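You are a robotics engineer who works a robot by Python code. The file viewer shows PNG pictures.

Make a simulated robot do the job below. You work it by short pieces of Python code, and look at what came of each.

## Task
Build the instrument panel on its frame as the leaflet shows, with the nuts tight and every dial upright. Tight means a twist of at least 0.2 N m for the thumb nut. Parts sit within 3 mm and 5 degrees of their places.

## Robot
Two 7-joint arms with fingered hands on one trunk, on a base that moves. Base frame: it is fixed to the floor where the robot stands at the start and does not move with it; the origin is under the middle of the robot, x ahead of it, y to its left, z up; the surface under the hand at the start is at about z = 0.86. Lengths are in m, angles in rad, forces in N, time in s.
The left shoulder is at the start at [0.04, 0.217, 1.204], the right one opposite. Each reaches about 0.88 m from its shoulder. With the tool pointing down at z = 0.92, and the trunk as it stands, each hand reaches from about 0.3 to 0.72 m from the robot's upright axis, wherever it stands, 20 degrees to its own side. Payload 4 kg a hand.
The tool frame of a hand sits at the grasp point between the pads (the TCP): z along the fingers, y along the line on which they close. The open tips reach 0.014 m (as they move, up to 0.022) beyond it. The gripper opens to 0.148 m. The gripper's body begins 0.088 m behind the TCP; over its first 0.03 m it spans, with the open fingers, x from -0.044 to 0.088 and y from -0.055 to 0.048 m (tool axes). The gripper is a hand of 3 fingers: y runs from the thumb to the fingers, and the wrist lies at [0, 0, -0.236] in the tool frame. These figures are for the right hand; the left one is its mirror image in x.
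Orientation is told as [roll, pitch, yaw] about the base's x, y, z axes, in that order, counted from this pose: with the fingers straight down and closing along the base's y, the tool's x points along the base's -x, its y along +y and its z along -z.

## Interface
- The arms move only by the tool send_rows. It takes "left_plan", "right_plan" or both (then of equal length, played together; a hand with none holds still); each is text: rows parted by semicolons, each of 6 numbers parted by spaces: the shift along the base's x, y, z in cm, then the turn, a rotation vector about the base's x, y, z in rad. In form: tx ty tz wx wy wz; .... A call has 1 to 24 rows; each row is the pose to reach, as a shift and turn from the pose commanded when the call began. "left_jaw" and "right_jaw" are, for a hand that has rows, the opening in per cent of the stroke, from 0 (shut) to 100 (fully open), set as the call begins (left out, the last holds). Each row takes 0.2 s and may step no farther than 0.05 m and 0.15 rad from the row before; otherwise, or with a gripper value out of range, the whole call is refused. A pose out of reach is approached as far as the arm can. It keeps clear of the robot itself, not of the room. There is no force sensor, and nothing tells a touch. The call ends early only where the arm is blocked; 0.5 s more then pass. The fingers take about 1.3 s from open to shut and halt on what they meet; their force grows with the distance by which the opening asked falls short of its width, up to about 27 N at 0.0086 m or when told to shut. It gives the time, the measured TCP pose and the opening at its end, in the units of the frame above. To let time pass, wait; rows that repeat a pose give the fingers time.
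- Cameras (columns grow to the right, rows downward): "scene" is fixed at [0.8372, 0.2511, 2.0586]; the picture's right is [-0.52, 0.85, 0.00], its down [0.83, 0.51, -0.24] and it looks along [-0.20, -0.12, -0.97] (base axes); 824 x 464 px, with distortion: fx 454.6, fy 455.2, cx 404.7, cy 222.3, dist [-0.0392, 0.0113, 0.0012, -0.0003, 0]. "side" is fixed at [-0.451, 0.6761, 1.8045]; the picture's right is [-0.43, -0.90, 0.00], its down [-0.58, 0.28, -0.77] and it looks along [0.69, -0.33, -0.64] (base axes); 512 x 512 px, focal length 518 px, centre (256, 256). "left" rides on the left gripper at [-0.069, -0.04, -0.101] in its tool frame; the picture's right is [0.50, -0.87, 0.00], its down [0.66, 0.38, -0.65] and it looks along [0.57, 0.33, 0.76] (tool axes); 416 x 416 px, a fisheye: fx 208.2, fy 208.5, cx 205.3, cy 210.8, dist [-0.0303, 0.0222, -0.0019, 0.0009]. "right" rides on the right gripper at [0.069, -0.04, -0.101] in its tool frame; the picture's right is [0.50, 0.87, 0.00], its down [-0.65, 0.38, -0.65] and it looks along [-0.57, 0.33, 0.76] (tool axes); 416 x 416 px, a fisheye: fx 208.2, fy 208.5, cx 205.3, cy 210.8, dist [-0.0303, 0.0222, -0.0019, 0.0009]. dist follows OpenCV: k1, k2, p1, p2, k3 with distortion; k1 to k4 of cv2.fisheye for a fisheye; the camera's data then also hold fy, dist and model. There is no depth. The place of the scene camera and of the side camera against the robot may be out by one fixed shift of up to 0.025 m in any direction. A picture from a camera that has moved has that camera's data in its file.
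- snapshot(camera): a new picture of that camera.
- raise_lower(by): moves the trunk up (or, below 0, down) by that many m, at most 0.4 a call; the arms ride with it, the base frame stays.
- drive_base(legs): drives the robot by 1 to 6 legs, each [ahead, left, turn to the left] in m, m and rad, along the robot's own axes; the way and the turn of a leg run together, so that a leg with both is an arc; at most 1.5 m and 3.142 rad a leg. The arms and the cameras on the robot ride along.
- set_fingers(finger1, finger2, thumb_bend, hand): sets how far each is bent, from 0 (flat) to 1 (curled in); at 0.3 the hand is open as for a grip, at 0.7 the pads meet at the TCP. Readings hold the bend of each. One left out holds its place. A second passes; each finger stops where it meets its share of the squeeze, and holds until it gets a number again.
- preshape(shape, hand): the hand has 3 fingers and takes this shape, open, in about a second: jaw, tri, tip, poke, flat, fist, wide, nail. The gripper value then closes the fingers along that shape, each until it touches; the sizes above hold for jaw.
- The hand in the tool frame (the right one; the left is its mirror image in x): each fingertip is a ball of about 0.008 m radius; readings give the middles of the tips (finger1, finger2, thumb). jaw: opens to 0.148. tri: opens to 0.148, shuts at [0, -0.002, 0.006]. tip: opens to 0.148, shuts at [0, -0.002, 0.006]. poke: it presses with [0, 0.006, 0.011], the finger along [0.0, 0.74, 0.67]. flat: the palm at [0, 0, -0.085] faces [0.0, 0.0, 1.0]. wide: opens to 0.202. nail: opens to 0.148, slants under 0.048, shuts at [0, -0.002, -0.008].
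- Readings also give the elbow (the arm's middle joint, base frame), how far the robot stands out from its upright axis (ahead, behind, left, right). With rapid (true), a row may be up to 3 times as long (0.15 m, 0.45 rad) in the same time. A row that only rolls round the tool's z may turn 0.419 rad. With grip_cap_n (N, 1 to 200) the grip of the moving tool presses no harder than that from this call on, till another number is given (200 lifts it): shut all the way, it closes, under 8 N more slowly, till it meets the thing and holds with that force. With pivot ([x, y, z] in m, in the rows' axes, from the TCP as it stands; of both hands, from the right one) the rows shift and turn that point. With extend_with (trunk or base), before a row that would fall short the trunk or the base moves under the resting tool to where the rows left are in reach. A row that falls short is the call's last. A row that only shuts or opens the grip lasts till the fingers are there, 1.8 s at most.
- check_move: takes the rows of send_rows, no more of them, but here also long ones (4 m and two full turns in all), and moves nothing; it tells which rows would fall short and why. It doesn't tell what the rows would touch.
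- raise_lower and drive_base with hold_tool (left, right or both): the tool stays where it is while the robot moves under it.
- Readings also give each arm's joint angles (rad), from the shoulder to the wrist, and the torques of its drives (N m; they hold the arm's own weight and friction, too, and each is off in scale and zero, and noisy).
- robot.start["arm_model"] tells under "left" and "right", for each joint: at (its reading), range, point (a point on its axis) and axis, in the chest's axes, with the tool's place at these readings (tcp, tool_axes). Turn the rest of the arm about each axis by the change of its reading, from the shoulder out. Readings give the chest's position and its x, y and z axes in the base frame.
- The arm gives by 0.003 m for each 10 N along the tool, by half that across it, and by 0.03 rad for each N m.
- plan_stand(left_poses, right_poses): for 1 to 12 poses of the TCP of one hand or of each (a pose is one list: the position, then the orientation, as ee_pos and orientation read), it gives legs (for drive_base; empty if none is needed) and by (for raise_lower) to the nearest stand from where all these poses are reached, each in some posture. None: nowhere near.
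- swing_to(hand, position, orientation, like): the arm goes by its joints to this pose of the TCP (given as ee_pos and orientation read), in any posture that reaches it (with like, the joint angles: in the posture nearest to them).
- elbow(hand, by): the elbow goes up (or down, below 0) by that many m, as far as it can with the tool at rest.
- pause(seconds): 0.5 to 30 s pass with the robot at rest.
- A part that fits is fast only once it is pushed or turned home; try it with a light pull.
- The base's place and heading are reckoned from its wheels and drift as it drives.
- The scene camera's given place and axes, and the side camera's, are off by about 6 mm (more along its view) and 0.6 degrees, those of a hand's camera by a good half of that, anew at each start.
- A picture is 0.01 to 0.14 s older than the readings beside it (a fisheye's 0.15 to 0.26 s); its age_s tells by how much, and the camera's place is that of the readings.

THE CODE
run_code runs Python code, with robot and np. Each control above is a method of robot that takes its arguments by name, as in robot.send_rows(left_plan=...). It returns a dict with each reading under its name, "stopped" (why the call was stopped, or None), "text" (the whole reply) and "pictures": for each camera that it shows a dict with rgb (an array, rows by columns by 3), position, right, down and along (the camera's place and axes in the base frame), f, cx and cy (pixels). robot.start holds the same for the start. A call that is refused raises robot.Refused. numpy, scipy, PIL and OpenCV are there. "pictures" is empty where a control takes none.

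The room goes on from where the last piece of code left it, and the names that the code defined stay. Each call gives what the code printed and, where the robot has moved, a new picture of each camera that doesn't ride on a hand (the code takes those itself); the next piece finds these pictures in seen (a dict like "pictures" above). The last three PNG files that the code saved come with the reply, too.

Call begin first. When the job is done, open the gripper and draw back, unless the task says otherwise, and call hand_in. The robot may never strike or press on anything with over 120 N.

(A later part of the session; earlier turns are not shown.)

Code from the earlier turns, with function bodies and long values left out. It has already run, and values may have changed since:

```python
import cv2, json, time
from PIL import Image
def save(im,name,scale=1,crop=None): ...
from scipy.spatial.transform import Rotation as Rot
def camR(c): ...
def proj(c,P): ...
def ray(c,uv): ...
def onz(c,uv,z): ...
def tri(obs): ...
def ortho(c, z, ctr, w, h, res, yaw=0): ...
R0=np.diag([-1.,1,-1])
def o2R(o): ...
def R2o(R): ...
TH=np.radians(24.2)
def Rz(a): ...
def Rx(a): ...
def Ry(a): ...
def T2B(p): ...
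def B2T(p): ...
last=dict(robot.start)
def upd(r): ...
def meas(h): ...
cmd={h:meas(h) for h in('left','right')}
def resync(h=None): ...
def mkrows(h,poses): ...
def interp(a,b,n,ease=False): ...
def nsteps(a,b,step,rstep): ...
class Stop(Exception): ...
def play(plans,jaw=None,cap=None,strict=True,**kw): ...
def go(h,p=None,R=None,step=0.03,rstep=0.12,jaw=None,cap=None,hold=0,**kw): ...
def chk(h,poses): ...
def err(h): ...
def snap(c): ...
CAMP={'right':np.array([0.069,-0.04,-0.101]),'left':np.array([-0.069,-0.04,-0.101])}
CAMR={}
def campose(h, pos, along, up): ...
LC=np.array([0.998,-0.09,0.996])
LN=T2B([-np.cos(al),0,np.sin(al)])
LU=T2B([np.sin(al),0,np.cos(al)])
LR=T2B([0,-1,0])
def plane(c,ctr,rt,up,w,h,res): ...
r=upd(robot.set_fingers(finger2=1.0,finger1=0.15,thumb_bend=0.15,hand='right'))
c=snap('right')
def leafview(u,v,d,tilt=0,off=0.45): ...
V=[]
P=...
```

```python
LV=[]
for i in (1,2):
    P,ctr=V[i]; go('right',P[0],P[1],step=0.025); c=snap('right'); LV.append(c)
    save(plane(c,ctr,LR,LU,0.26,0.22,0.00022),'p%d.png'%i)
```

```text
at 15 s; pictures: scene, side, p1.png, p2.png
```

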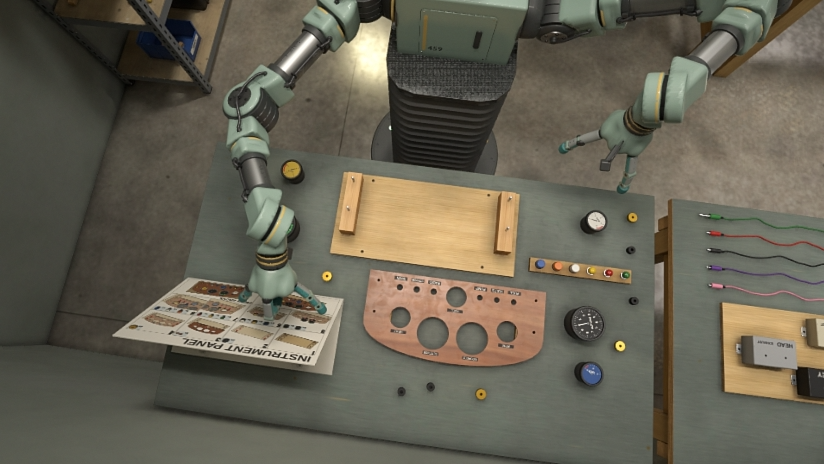

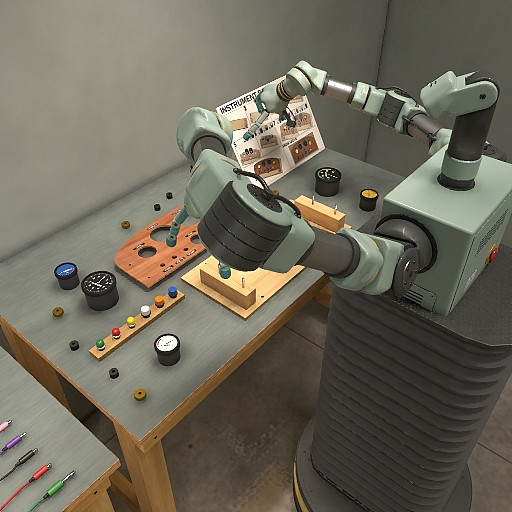

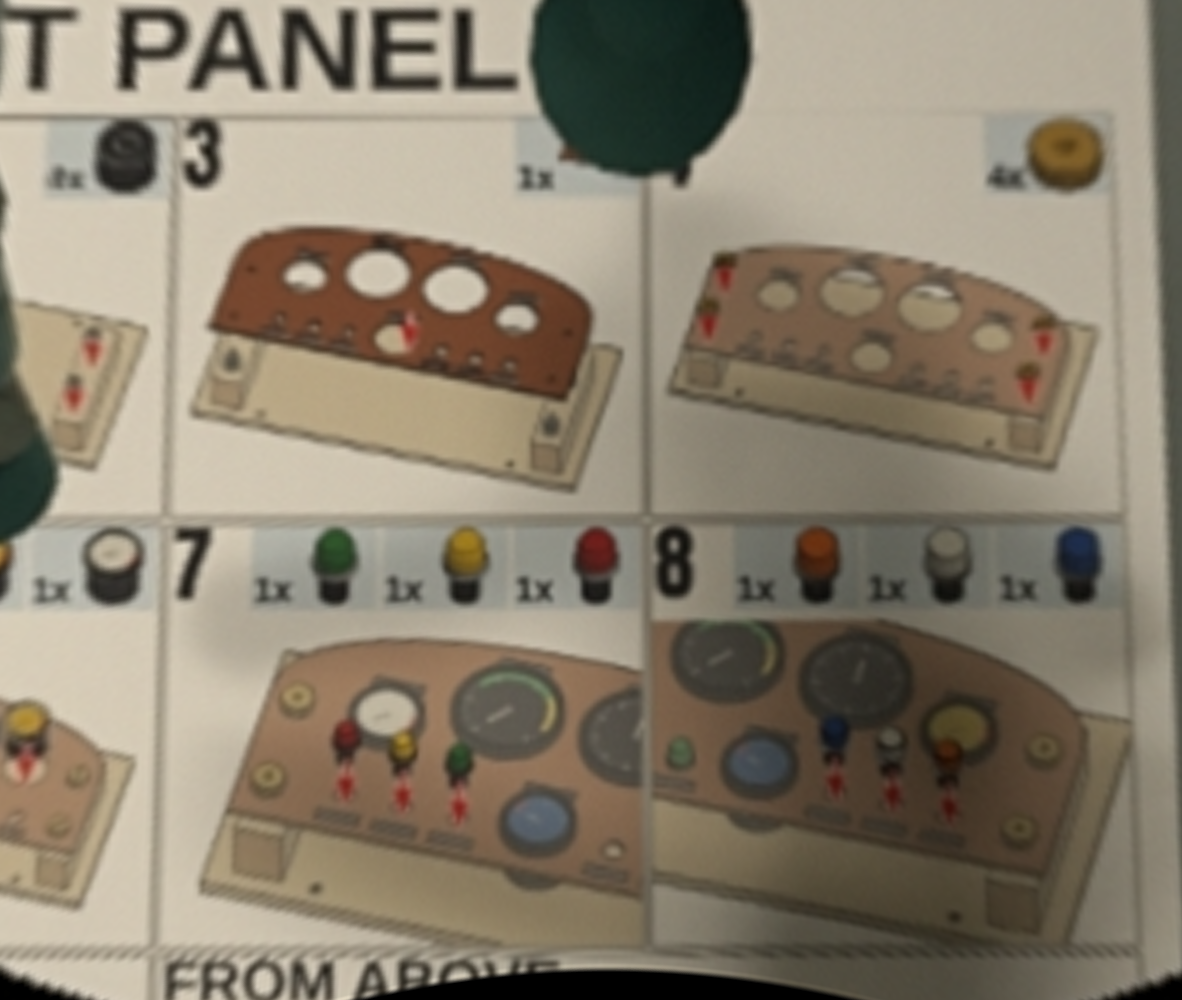

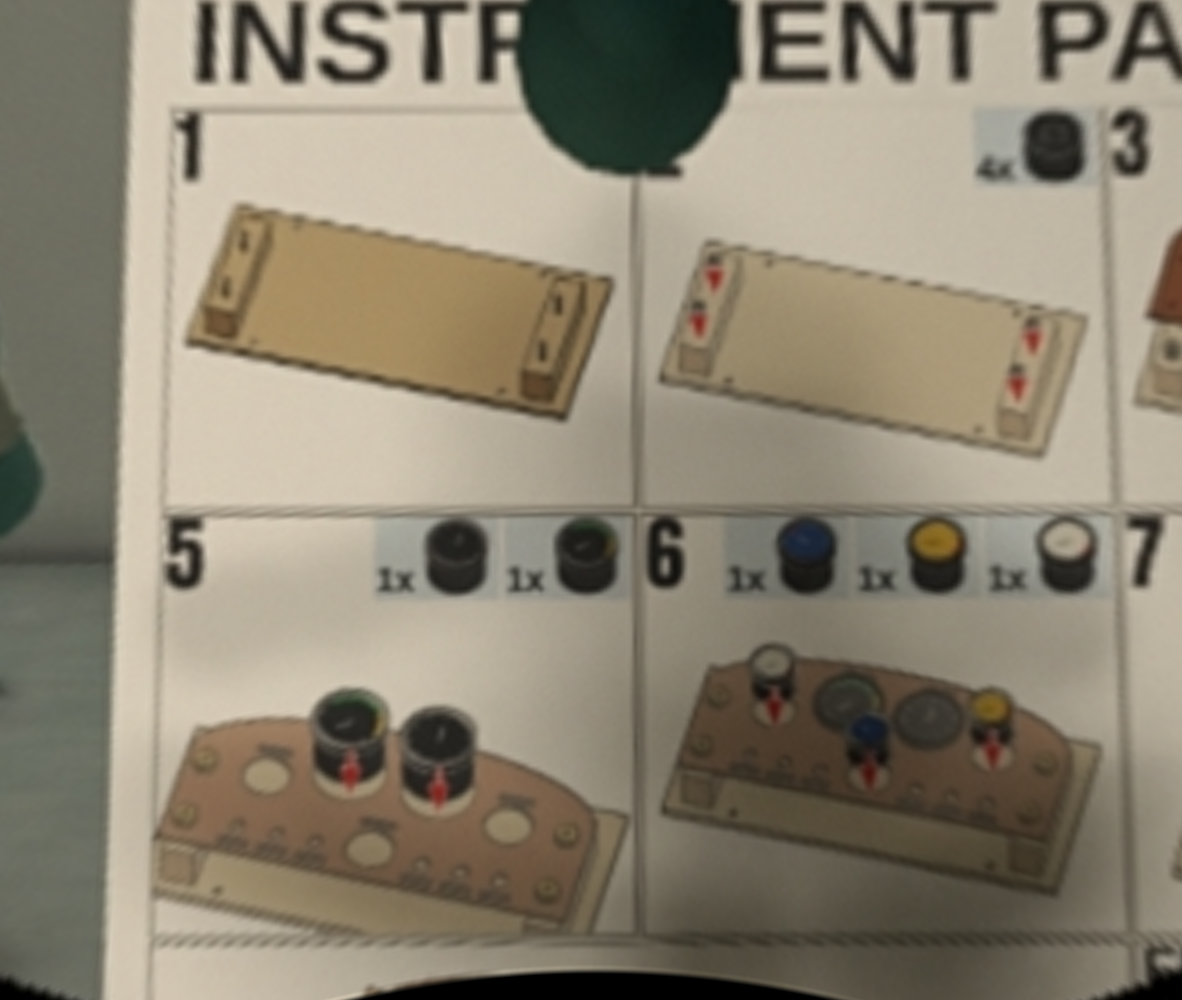

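```python
LC=LC+0.011*LN+0.011*LR
for i,a in enumerate([(-0.1,-0.105,0.165,0.15),(0.105,-0.105,0.165,0.15)]):
    P,ctr=leafview(*a)
    go('right',P[0]+0.02*LN,P[1],step=0.025); go('right',P[0],P[1],step=0.01); c=snap('right'); LV.append(c)
    save(plane(c,ctr,LR,LU,0.2,0.12,0.00015),'p%d.png'%i)
go('right',cmd['right'][0]+0.05*LN+[0,0,0.05])
```

```text
[[0.062, 0.947], [0.088, 0.998], [0.064, 0.948], [0.059, 1.055], [0.163, 1.003]]
[[0.062, 0.947], [0.088, 0.998], [0.064, 0.948], [0.059, 1.055], [0.163, 1.003]]
at 23 s; pictures: scene, side, p0.png, p1.png
```

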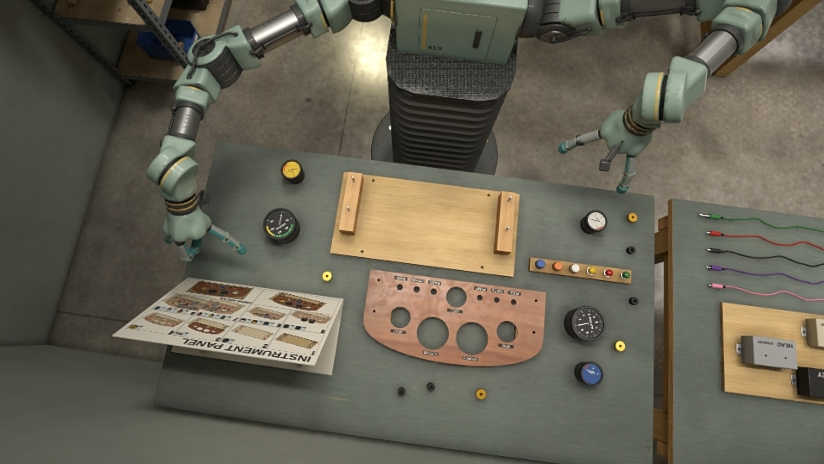

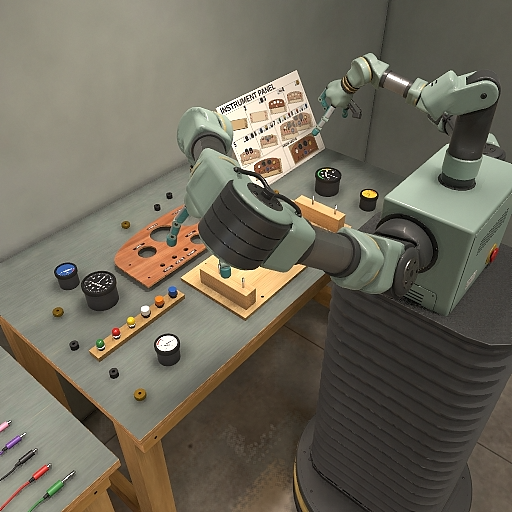

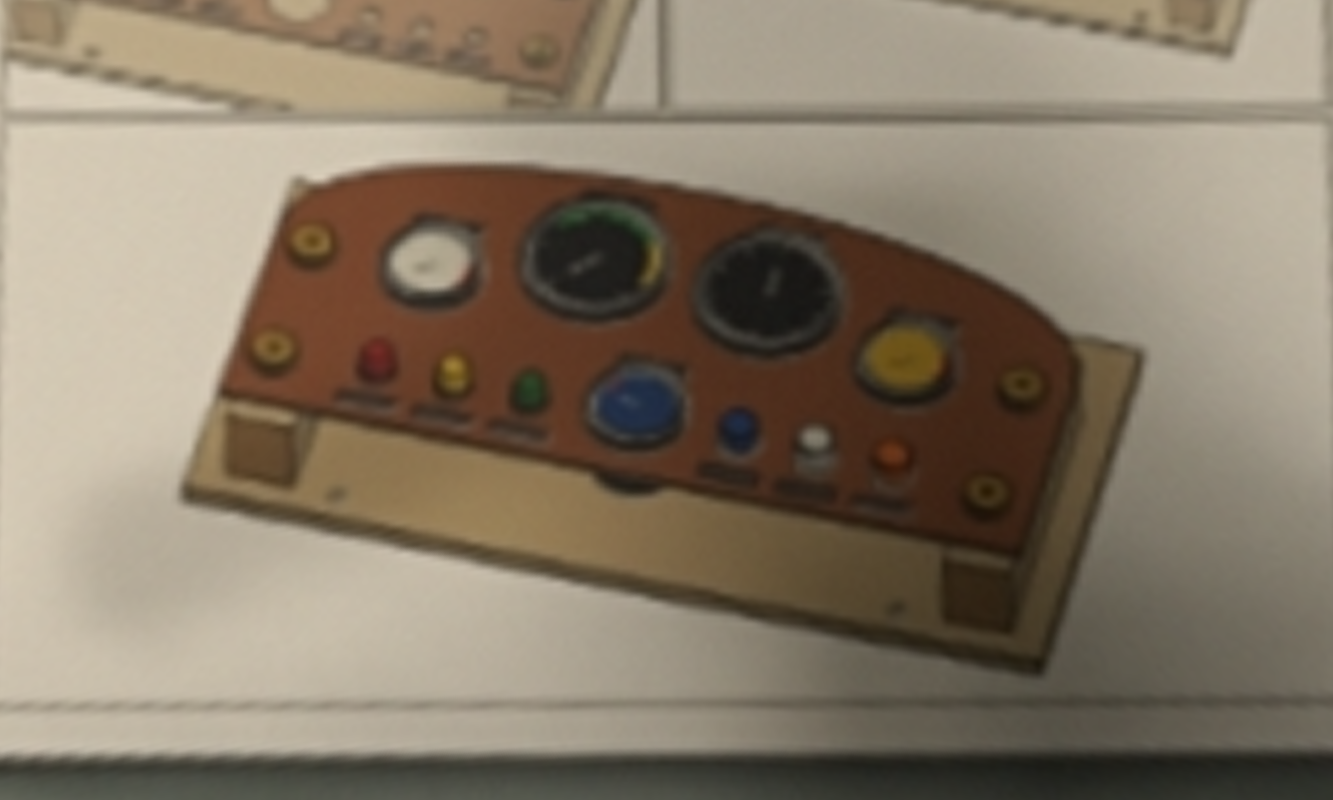

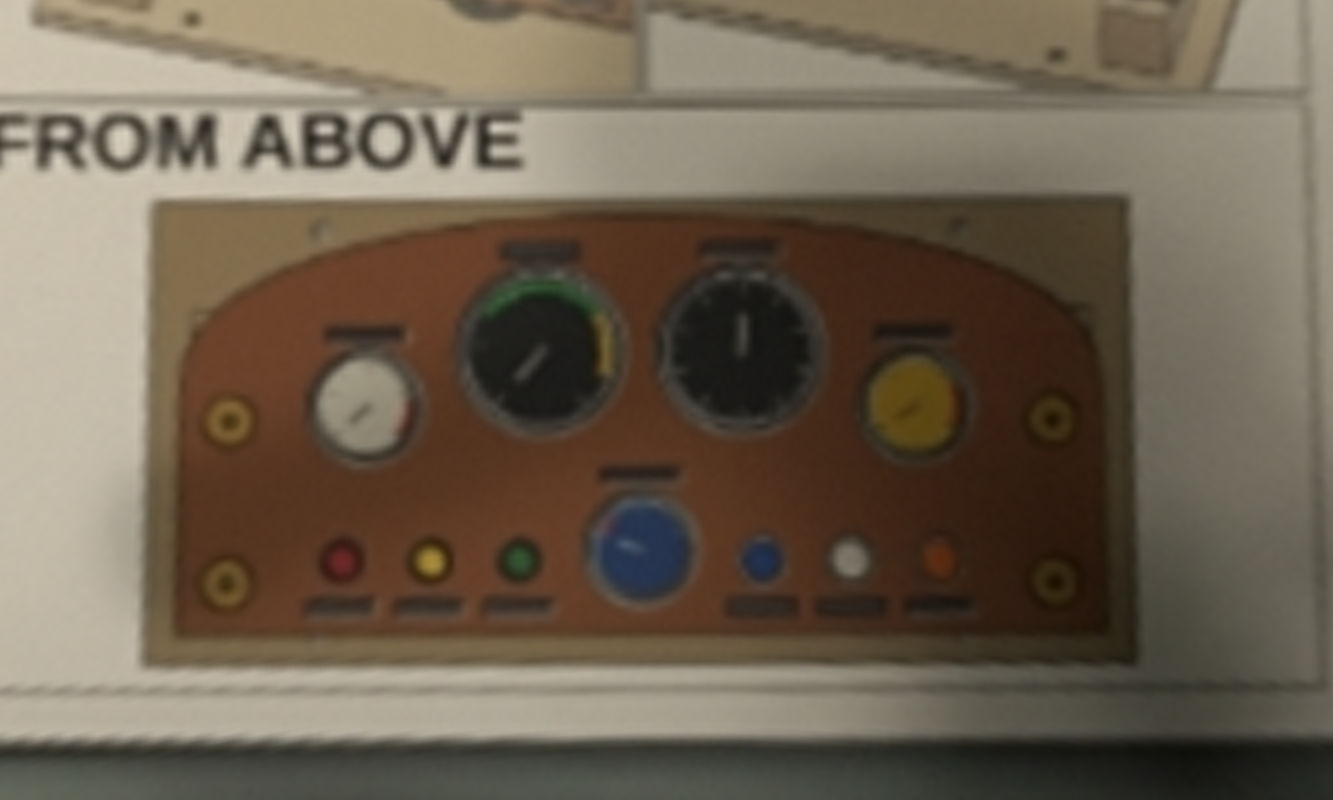

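```python
CAMA={'right':np.array([[0.5,0.8660254,0],[-0.6543,0.3778,-0.6551],[-0.5673,0.3275,0.7556]]),}
def down(yaw,tilt=None):
    R=Rz(TH+yaw)@R0
    return R
def campos_tcp(h,c):
    R=camR(c).T@CAMR[h]; return c['position']-R@CAMP[h],R
go('right',T2B([0.6,-0.35,1.1]),down(0),step=0.04)
r=upd(robot.preshape(shape='jaw',hand='right'))
SV=[]
def look(h,tag=''):
    c=snap(h); c['h']=h; c['cmd']=cmd[h]; c['meas']=meas(h); c['tips']=np.array(last[h+'_fingertips']); c['tag']=tag
    return c
for (x,y,z,yw) in [(0.53,-0.30,1.02,0),(0.53,-0.30,1.02,0.8),(0.53,-0.30,1.02,-0.8),(0.58,-0.27,1.0,-0.4)]:
    go('right',T2B([x,y,z]),down(yw),hold=2); c=look('right'); SV.append(c)
    p,R=campos_tcp('right',c)
    print(err('right'),((p-cmd['right'][0])*1000).round(1),np.degrees(Rot.from_matrix(R@cmd['right'][1].T).as_rotvec()).round(2), last['right_joint angles'])
def grid(ims,name,scale=1.5,cols=2):
    a=[cv2.resize(np.ascontiguousarray(i['rgb'] if isinstance(i,dict) else i),None,fx=scale,fy=scale,interpolation=cv2.INTER_CUBIC) for i in ims]
    while len(a)%cols: a.append(np.zeros_like(a[0]))
    Image.fromarray(np.vstack([np.hstack(a[i:i+cols]) for i in range(0,len(a),cols)])).save(name)
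grid(SV,'g.png')
```

```text
(array([ 2. , -1.7,  2.1]), array([ 0.18,  0.02, -0.08])) [ 2.7 -2.7  1.9] [ 0.19 -0.09  0.06] [1.593, 0.81, -1.428, 2.021, -2.213, 2.105, 2.065]
(array([1.4, 0.1, 3.1]), array([-0.07,  0.15, -0.08])) [ 0.3 -0.5  1.9] [-0.18  0.17  0.05] [1.677, 0.805, -1.541, 2.014, -2.122, 2.005, 1.321]
(array([ 1. , -0.8,  1.1]), array([ 0.  ,  0.  , -0.02])) [ 2.1 -1.9  1.3] [-0.07 -0.02  0.12] [1.497, 0.791, -1.297, 2.019, -2.328, 2.246, 2.789]
(array([1. , 0.1, 1.2]), array([-0.12,  0.05,  0.15])) [1.8 0.2 2.2] [-0.08  0.01  0.17] [1.525, 0.661, -1.403, 1.81, -2.306, 2.124, 2.381]
at 35 s; pictures: scene, side, g.png
```

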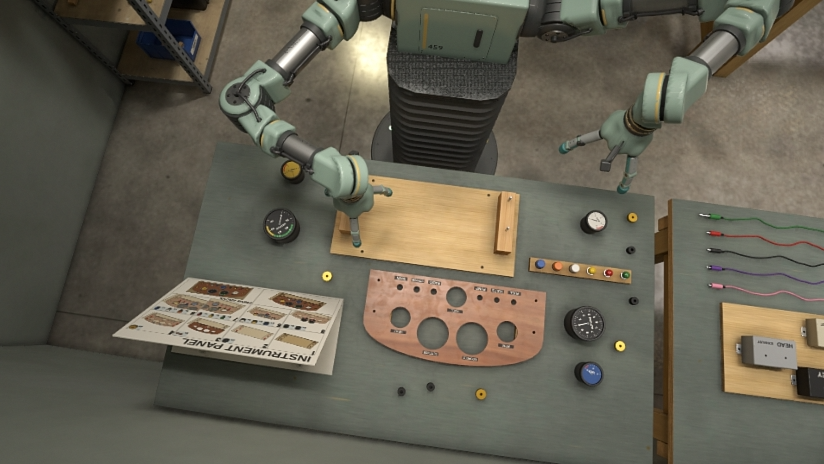

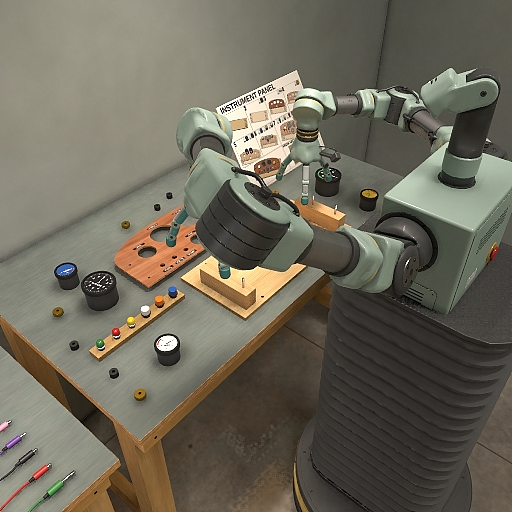

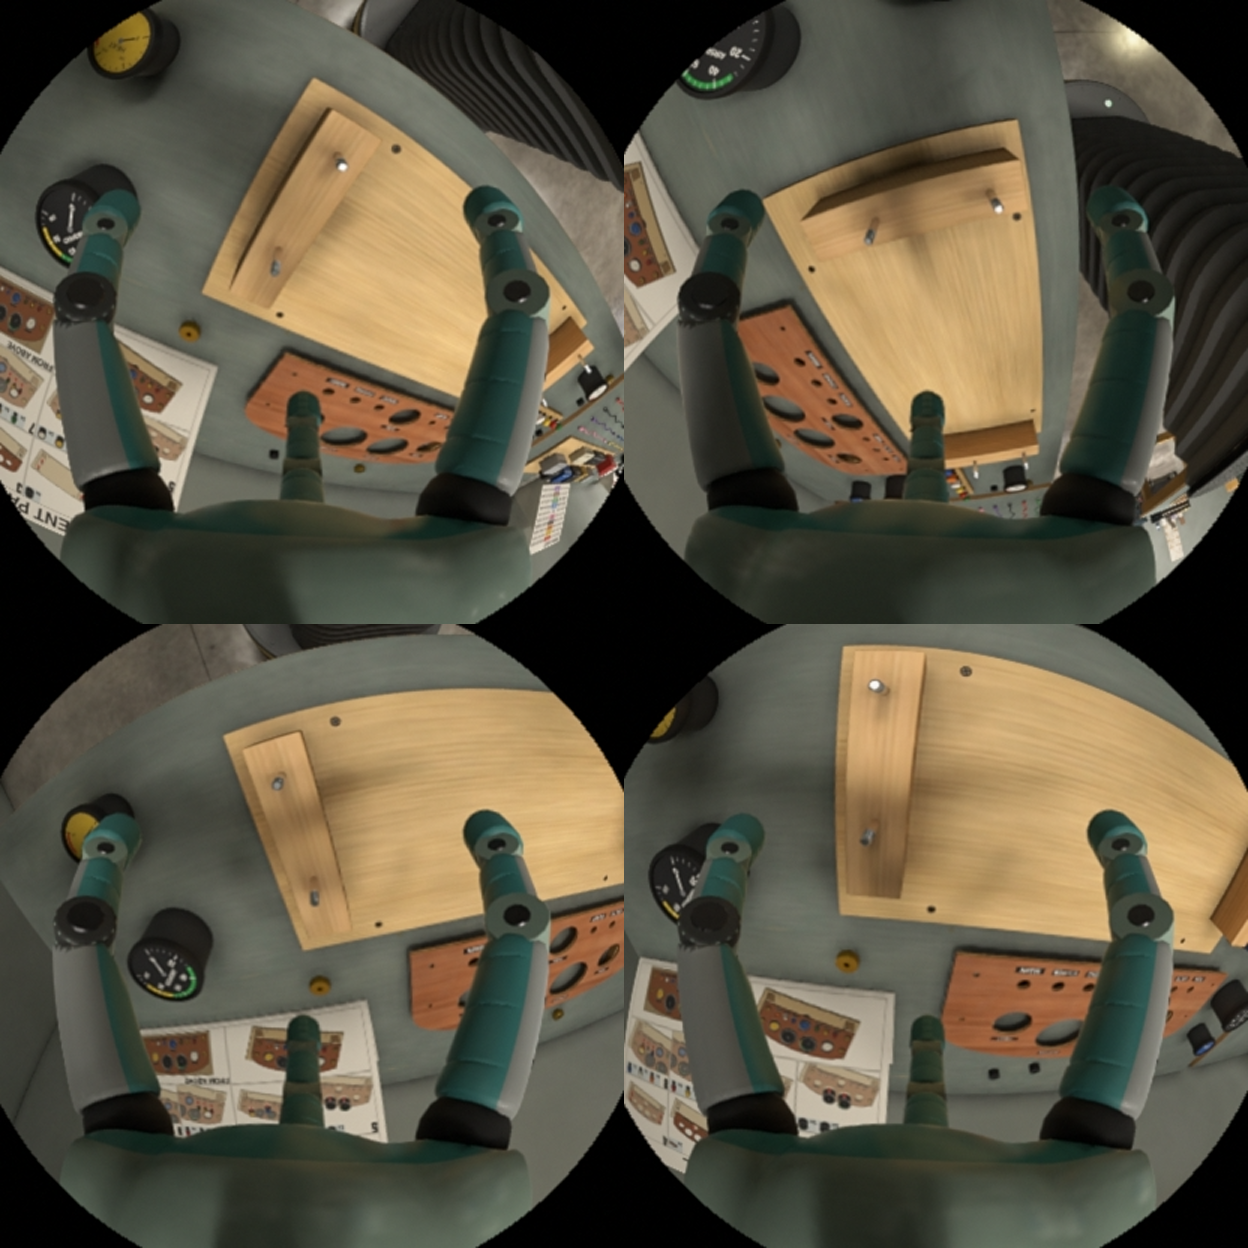

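```python
def down(yaw,rx=0,ry=0):
    return Rz(TH)@Rx(rx)@Ry(ry)@Rz(yaw)@R0
for (x,y,z,yw,rx,ry) in [(0.62,-0.25,1.02,0.0,0,-0.4),(0.58,-0.22,1.02,0.3,0.4,0),(0.55,-0.32,1.02,-0.3,-0.4,0),(0.52,-0.26,1.02,0.0,0,0.35),(0.56,-0.25,1.0,1.4,0,0),(0.56,-0.25,1.0,2.1,0,0),(0.62,-0.2,1.0,0.9,0,0),(0.68,-0.2,0.99,-0.3,0,0),(0.62,-0.12,1.06,-0.4,0,0),(0.6,-0.05,1.04,0.2,0,0)]:
    go('right',T2B([x,y,z]),down(yw,rx,ry),hold=2); c=look('right'); SV.append(c)
    print(err('right'), last['right_joint angles'])
go('right',T2B([0.55,-0.36,1.1]),down(0))
grid(SV[4:],'g.png',1,4)
```

```text
(array([ 0.2, -0.9,  3. ]), array([ 0.05,  0.27, -0.13])) [1.562, 0.681, -1.449, 2.019, -2.538, 1.922, 2.269]
(array([ 0.3, -0.2,  3.3]), array([ 0.1 , -0.11,  0.  ])) [1.417, 0.74, -1.232, 1.82, -1.984, 1.773, 1.784]
(array([ 1.8, -1.6,  2.3]), array([ 0.05, -0.03, -0.21])) [1.766, 0.602, -1.733, 1.922, -2.426, 2.351, 2.286]
(array([ 0.9, -2.5,  1.6]), array([ 0.25,  0.11, -0.  ])) [1.609, 0.621, -1.513, 1.719, -2.021, 2.251, 1.904]
(array([ 1. , -1.7,  2.3]), array([-0.12,  0.44,  0.27])) [1.689, 0.648, -1.637, 1.883, -2.073, 1.876, 0.796]
(array([ 0.7, -2.2,  2.8]), array([-0.25,  0.25, -0.14])) [1.749, 0.642, -1.721, 1.887, -2.009, 1.799, 0.136]
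(array([ 0.4, -1.3,  2.5]), array([-0.14,  0.15, -0.02])) [1.651, 0.452, -1.597, 1.583, -2.121, 1.925, 1.176]
(array([ 1.2, -0.3,  1.3]), array([-0.12,  0.04, -0.19])) [1.564, 0.347, -1.485, 1.267, -2.274, 2.018, 2.117]
(array([ 2.3, -1.4,  2.6]), array([ 0.23,  0.  , -0.08])) [1.669, 0.246, -1.424, 1.433, -2.262, 2.171, 2.412]
(array([ 1.7, -2.6,  3.7]), array([0.11, 0.15, 0.04])) [1.674, 0.098, -1.491, 1.391, -2.182, 2.059, 1.976]
at 59 s; pictures: scene, side, g.png
```

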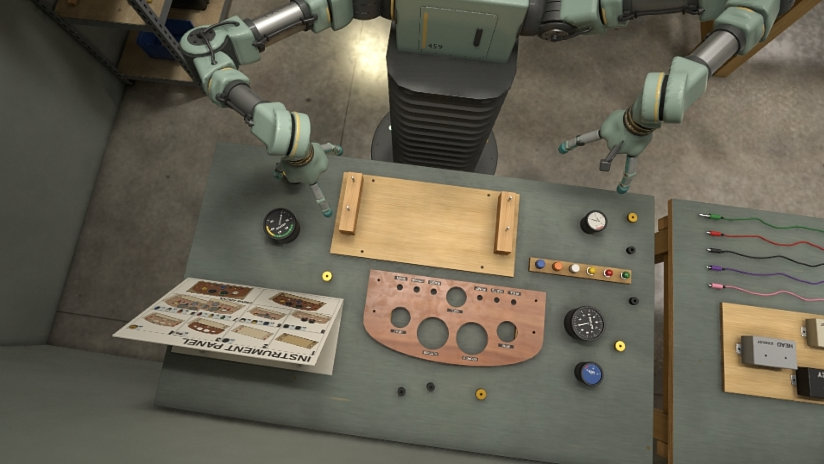

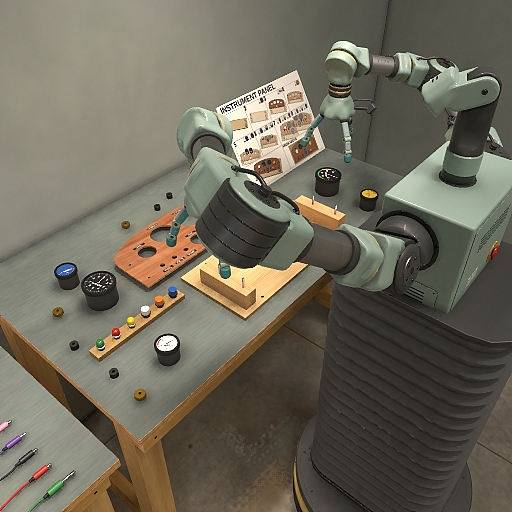

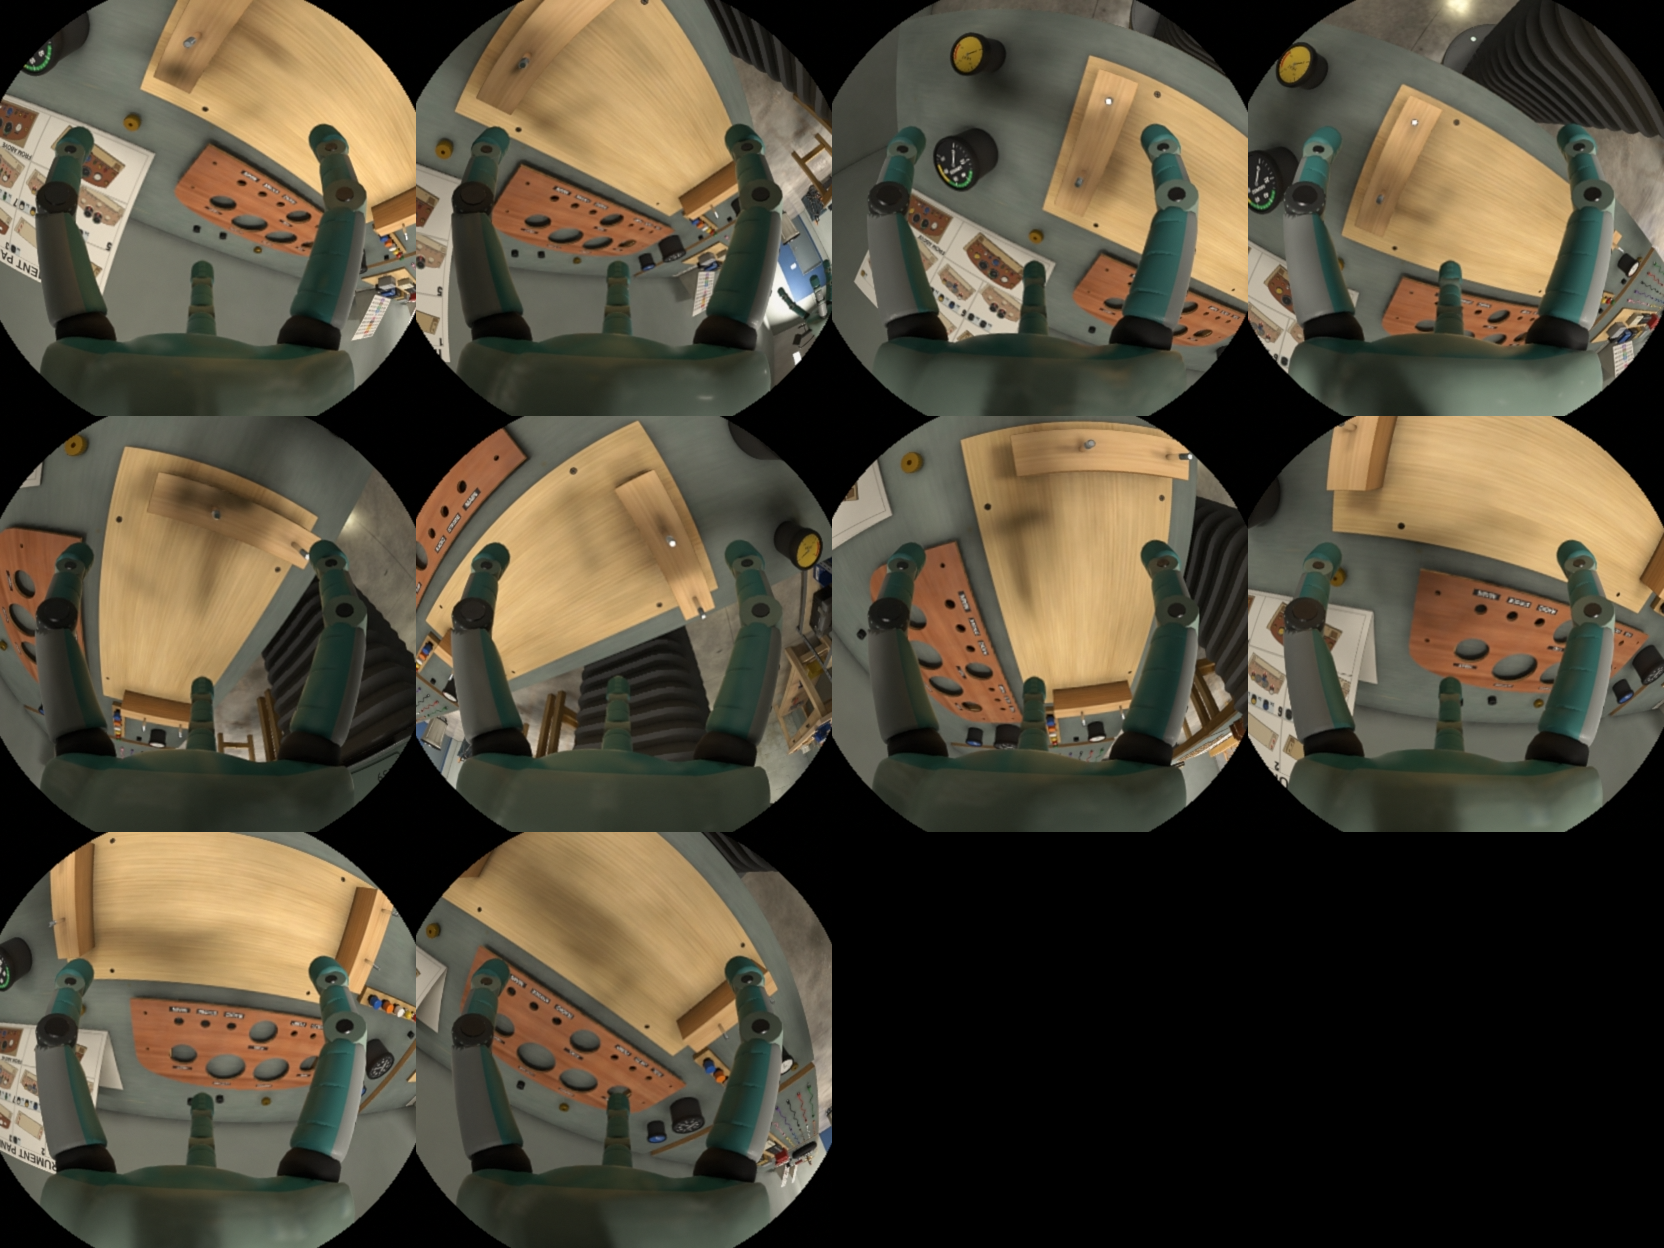

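```python
LP=[(0.53,-0.30,1.02,0,0,0),(0.53,-0.30,1.02,0.8,0,0),(0.53,-0.30,1.02,-0.8,0,0),(0.58,-0.27,1.0,-0.4,0,0),(0.62,-0.25,1.02,0.0,0,-0.4),(0.58,-0.22,1.02,0.3,0.4,0),(0.55,-0.32,1.02,-0.3,-0.4,0),(0.52,-0.26,1.02,0.0,0,0.35),(0.56,-0.25,1.0,1.4,0,0),(0.56,-0.25,1.0,2.1,0,0),(0.62,-0.2,1.0,0.9,0,0),(0.68,-0.2,0.99,-0.3,0,0),(0.62,-0.12,1.06,-0.4,0,0),(0.6,-0.05,1.04,0.2,0,0)]
LPP=[(T2B([x,-0.18-y,z]),down(-yw,-rx,ry)) for x,y,z,yw,rx,ry in LP]
print(chk('left',LPP[:7]))
go('left',*LPP[0],hold=2); print(err('left'),last['left_joint angles'],last['left_elbow'],last['trunk travel left (down, up)'])
```

```text
left hand would fall short: row 7 (row 7: joint 1, 2 at its end (1 is at the shoulder); short by 0.018 m and 0.192 rad; another posture of the arm reaches the last pose; with extend_with the robot looks for a place from which the rows are in reach)
left fingertips at the last pose, as now bent (base frame): [[0.472, 0.427, 1.04], [0.365, 0.336, 1.023], [0.496, 0.297, 0.985]]
(array([ 0.6, -4.3,  2. ]), array([-0.17,  0.11, -0.14])) [-0.895, 2.513, 0.784, 2.032, -1.539, 1.243, -0.826] [0.2202, 0.4524, 1.3855] [-0.38, 0.126]
at 62 s; pictures: scene, side
```

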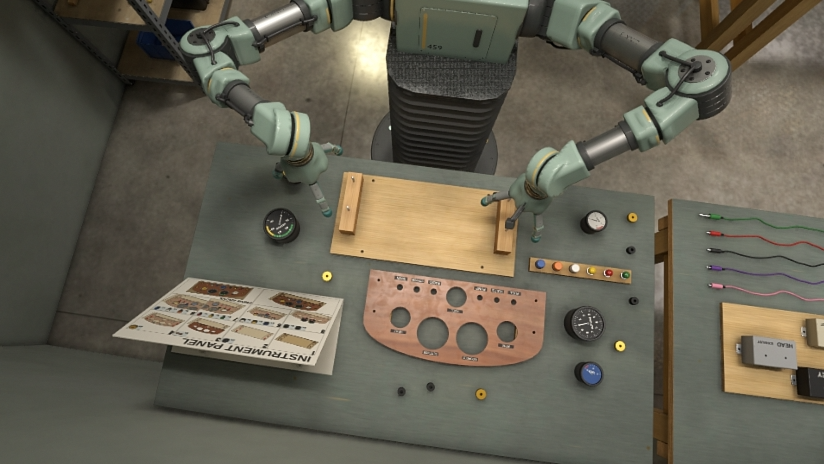

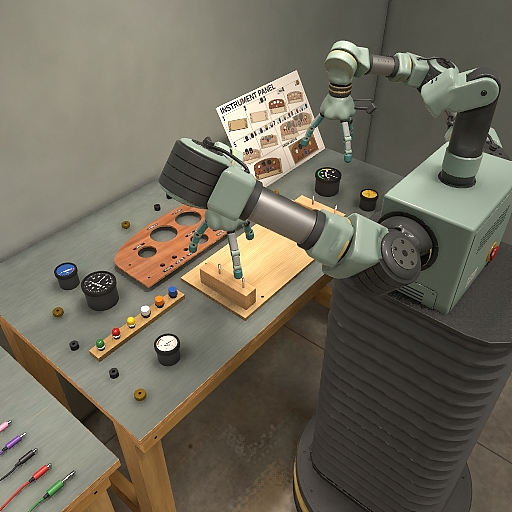

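```python
AM=robot.start['arm_model']
def fk(h,q):
    m=AM[h]; T=np.eye(4); pts=[]
    for i in range(7):
        R=Rot.from_rotvec(np.array(m['axis'][i])/np.linalg.norm(m['axis'][i])*(q[i]-m['at'][i])).as_matrix(); p=np.array(m['point'][i])
        A=np.eye(4);A[:3,:3]=R;A[:3,3]=p-R@p; T=T@A; pts.append(T[:3,:3]@p+T[:3,3])
    return T[:3,:3]@np.array(m['tcp'])+T[:3,3],T[:3,:3]@np.array(m['tool_axes']).T,np.array(pts)
q=last['right_joint angles']; print(q); print(fk('right',q)[:2]); print(fk('left',q)[:2])
```

```text
[1.826, 0.894, -1.499, 1.85, -2.128, 2.227, 1.763]
(array([ 0.45210979, -0.27373001, -0.10218981]), array([[-1.00001586, -0.00189738,  0.00350124],
       [-0.00189043,  0.99997404,  0.00750155],
       [-0.00351494,  0.00749614, -0.99999346]]))
(array([ 0.45211789,  0.27027407, -0.10139593]), array([[ 1.00002353, -0.00192879,  0.0035084 ],
       [-0.0018996 , -0.99999095, -0.00427336],
       [ 0.00351798,  0.0042728 , -1.00001754]]))
at 62 s; pictures: none, as the robot has not moved
```

```python
go('left',T2B([0.5,0.2,1.2]),step=0.04)
o=R2o(down(np.pi))
r=upd(robot.swing_to(hand='left',position=list(map(float,T2B([0.52,0.2,1.2]))),orientation=list(map(float,o)),like=[1.826, 0.894, -1.499, 1.85, -2.128, 2.227, 1.763]))
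print(r['text']); cmd['left']=(T2B([0.52,0.2,1.2]),down(np.pi)); print(err('left'),err('right'))
```

```text
clock: 69.1
left_ee_pos: [0.3922, 0.3971, 1.2002]
left_orientation: [-0.003, -0.001, -2.72]
left_width: 0.1479
left_shape: jaw
left_bend: [0.3, 0.3, 0.3]
left_fingertips: [[-0.071, 0.0407, 0.0062], [0.0712, 0.0411, 0.0071], [0.0, -0.0817, 0.006]]
left_joint angles: [2.098, 0.913, -1.555, 1.798, -2.1, 2.457, 1.58]
left_joint torques: [13.62, -4.94, 6.13, -2.64, -0.01, 0.02, -0.13]
left_elbow: [0.154, 0.5006, 1.3361]
right_ee_pos: [0.6511, -0.1054, 1.1018]
right_orientation: [0.005, 0.005, 0.422]
right_width: 0.1479
right_shape: jaw
right_bend: [0.3, 0.3, 0.3]
right_fingertips: [[0.0711, 0.0405, 0.0055], [-0.0715, 0.0411, 0.0061], [0.0001, -0.0824, 0.0064]]
right_joint angles: [1.82, 0.894, -1.491, 1.85, -2.136, 2.236, 1.758]
right_joint torques: [13.79, -3.18, 5.57, -1.72, 0.09, 0.16, 0.04]
right_elbow: [0.5743, -0.3711, 1.2706]
trunk travel left (down, up): [-0.38, 0.126]
robot x, y, heading: [0.1146, -0.0451, 0.417]
stands out: [0.544, 0.276, 0.555, 0.552]
chest position: [0.1243, -0.0428, 1.2086]
chest axes: [[0.9131, 0.4077, -0.0041], [-0.4077, 0.9131, -0.0001], [0.0037, 0.0017, 1.0]]
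(array([-0.1,  1.5,  0.2]), array([ 0.13,  0.12, -0.04])) (array([ 1.9, -2.5,  1.8]), array([ 0.14,  0.38, -0.02]))
at 69 s; pictures: scene, side
```

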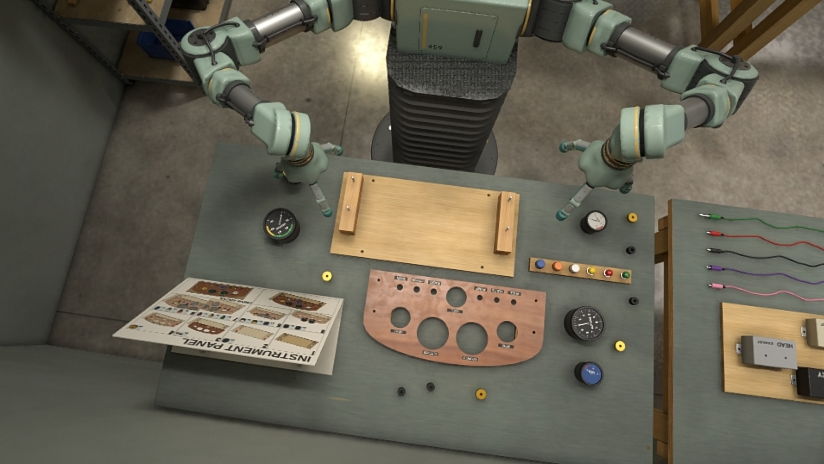

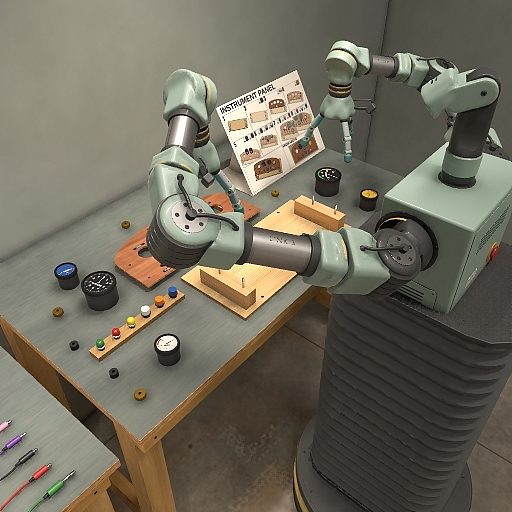

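```python
LPP=[(T2B([x,-0.18-y,z]),down(np.pi-yw,-rx,ry)) for x,y,z,yw,rx,ry in LP]
SL=[]
for P in LPP:
    go('left',*P,hold=2); c=look('left'); SL.append(c); print(err('left'))
SL2=[]
for x,y,z,yw in [(0.68,0.2,1.03,0.3),(0.62,0.33,1.02,0.5),(0.55,0.38,1.02,0.5)]:
    go('left',T2B([x,y,z]),down(np.pi+yw),hold=2); SL2.append(look('left'))
grid(SL,'g.png',0.8,5); grid(SL2,'h.png',1.6,2)
```

```text
(array([-0.4,  0.2, -0.5]), array([ 0.13,  0.12, -0.16]))
(array([-0.8,  0.8, -0.3]), array([0.21, 0.22, 0.06]))
(array([-0.7,  0.6,  0. ]), array([-0.2 ,  0.13,  0.13]))
(array([ 0.1,  0.2, -0.1]), array([ 0.03,  0.28, -0.1 ]))
(array([ 0.9,  0.2, -0.1]), array([ 0.24,  0.11, -0.05]))
(array([-0.6,  0.6, -1. ]), array([-0.18, -0.01, -0.03]))
(array([ 0.7,  0.4, -0.2]), array([ 0.01,  0.26, -0.11]))
(array([ 0.9, -0. , -1. ]), array([-0.12, -0.12, -0.04]))
(array([ 0.9, -0.8, -0.2]), array([ 0.19, -0.08, -0.23]))
(array([-0.5, -0.6,  0.3]), array([ 0.13,  0.16, -0.17]))
(array([ 0.8,  0.4, -1.4]), array([0.23, 0.07, 0.06]))
(array([0.5, 1. , 0.3]), array([-0.03,  0.12,  0.01]))
(array([1.7, 0.9, 0.4]), array([ 0.4,  0.1, -0.1]))
(array([-0.8,  0.5,  1. ]), array([ 0.23,  0.29, -0.1 ]))
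at 105 s; pictures: scene, side, g.png, h.png
```

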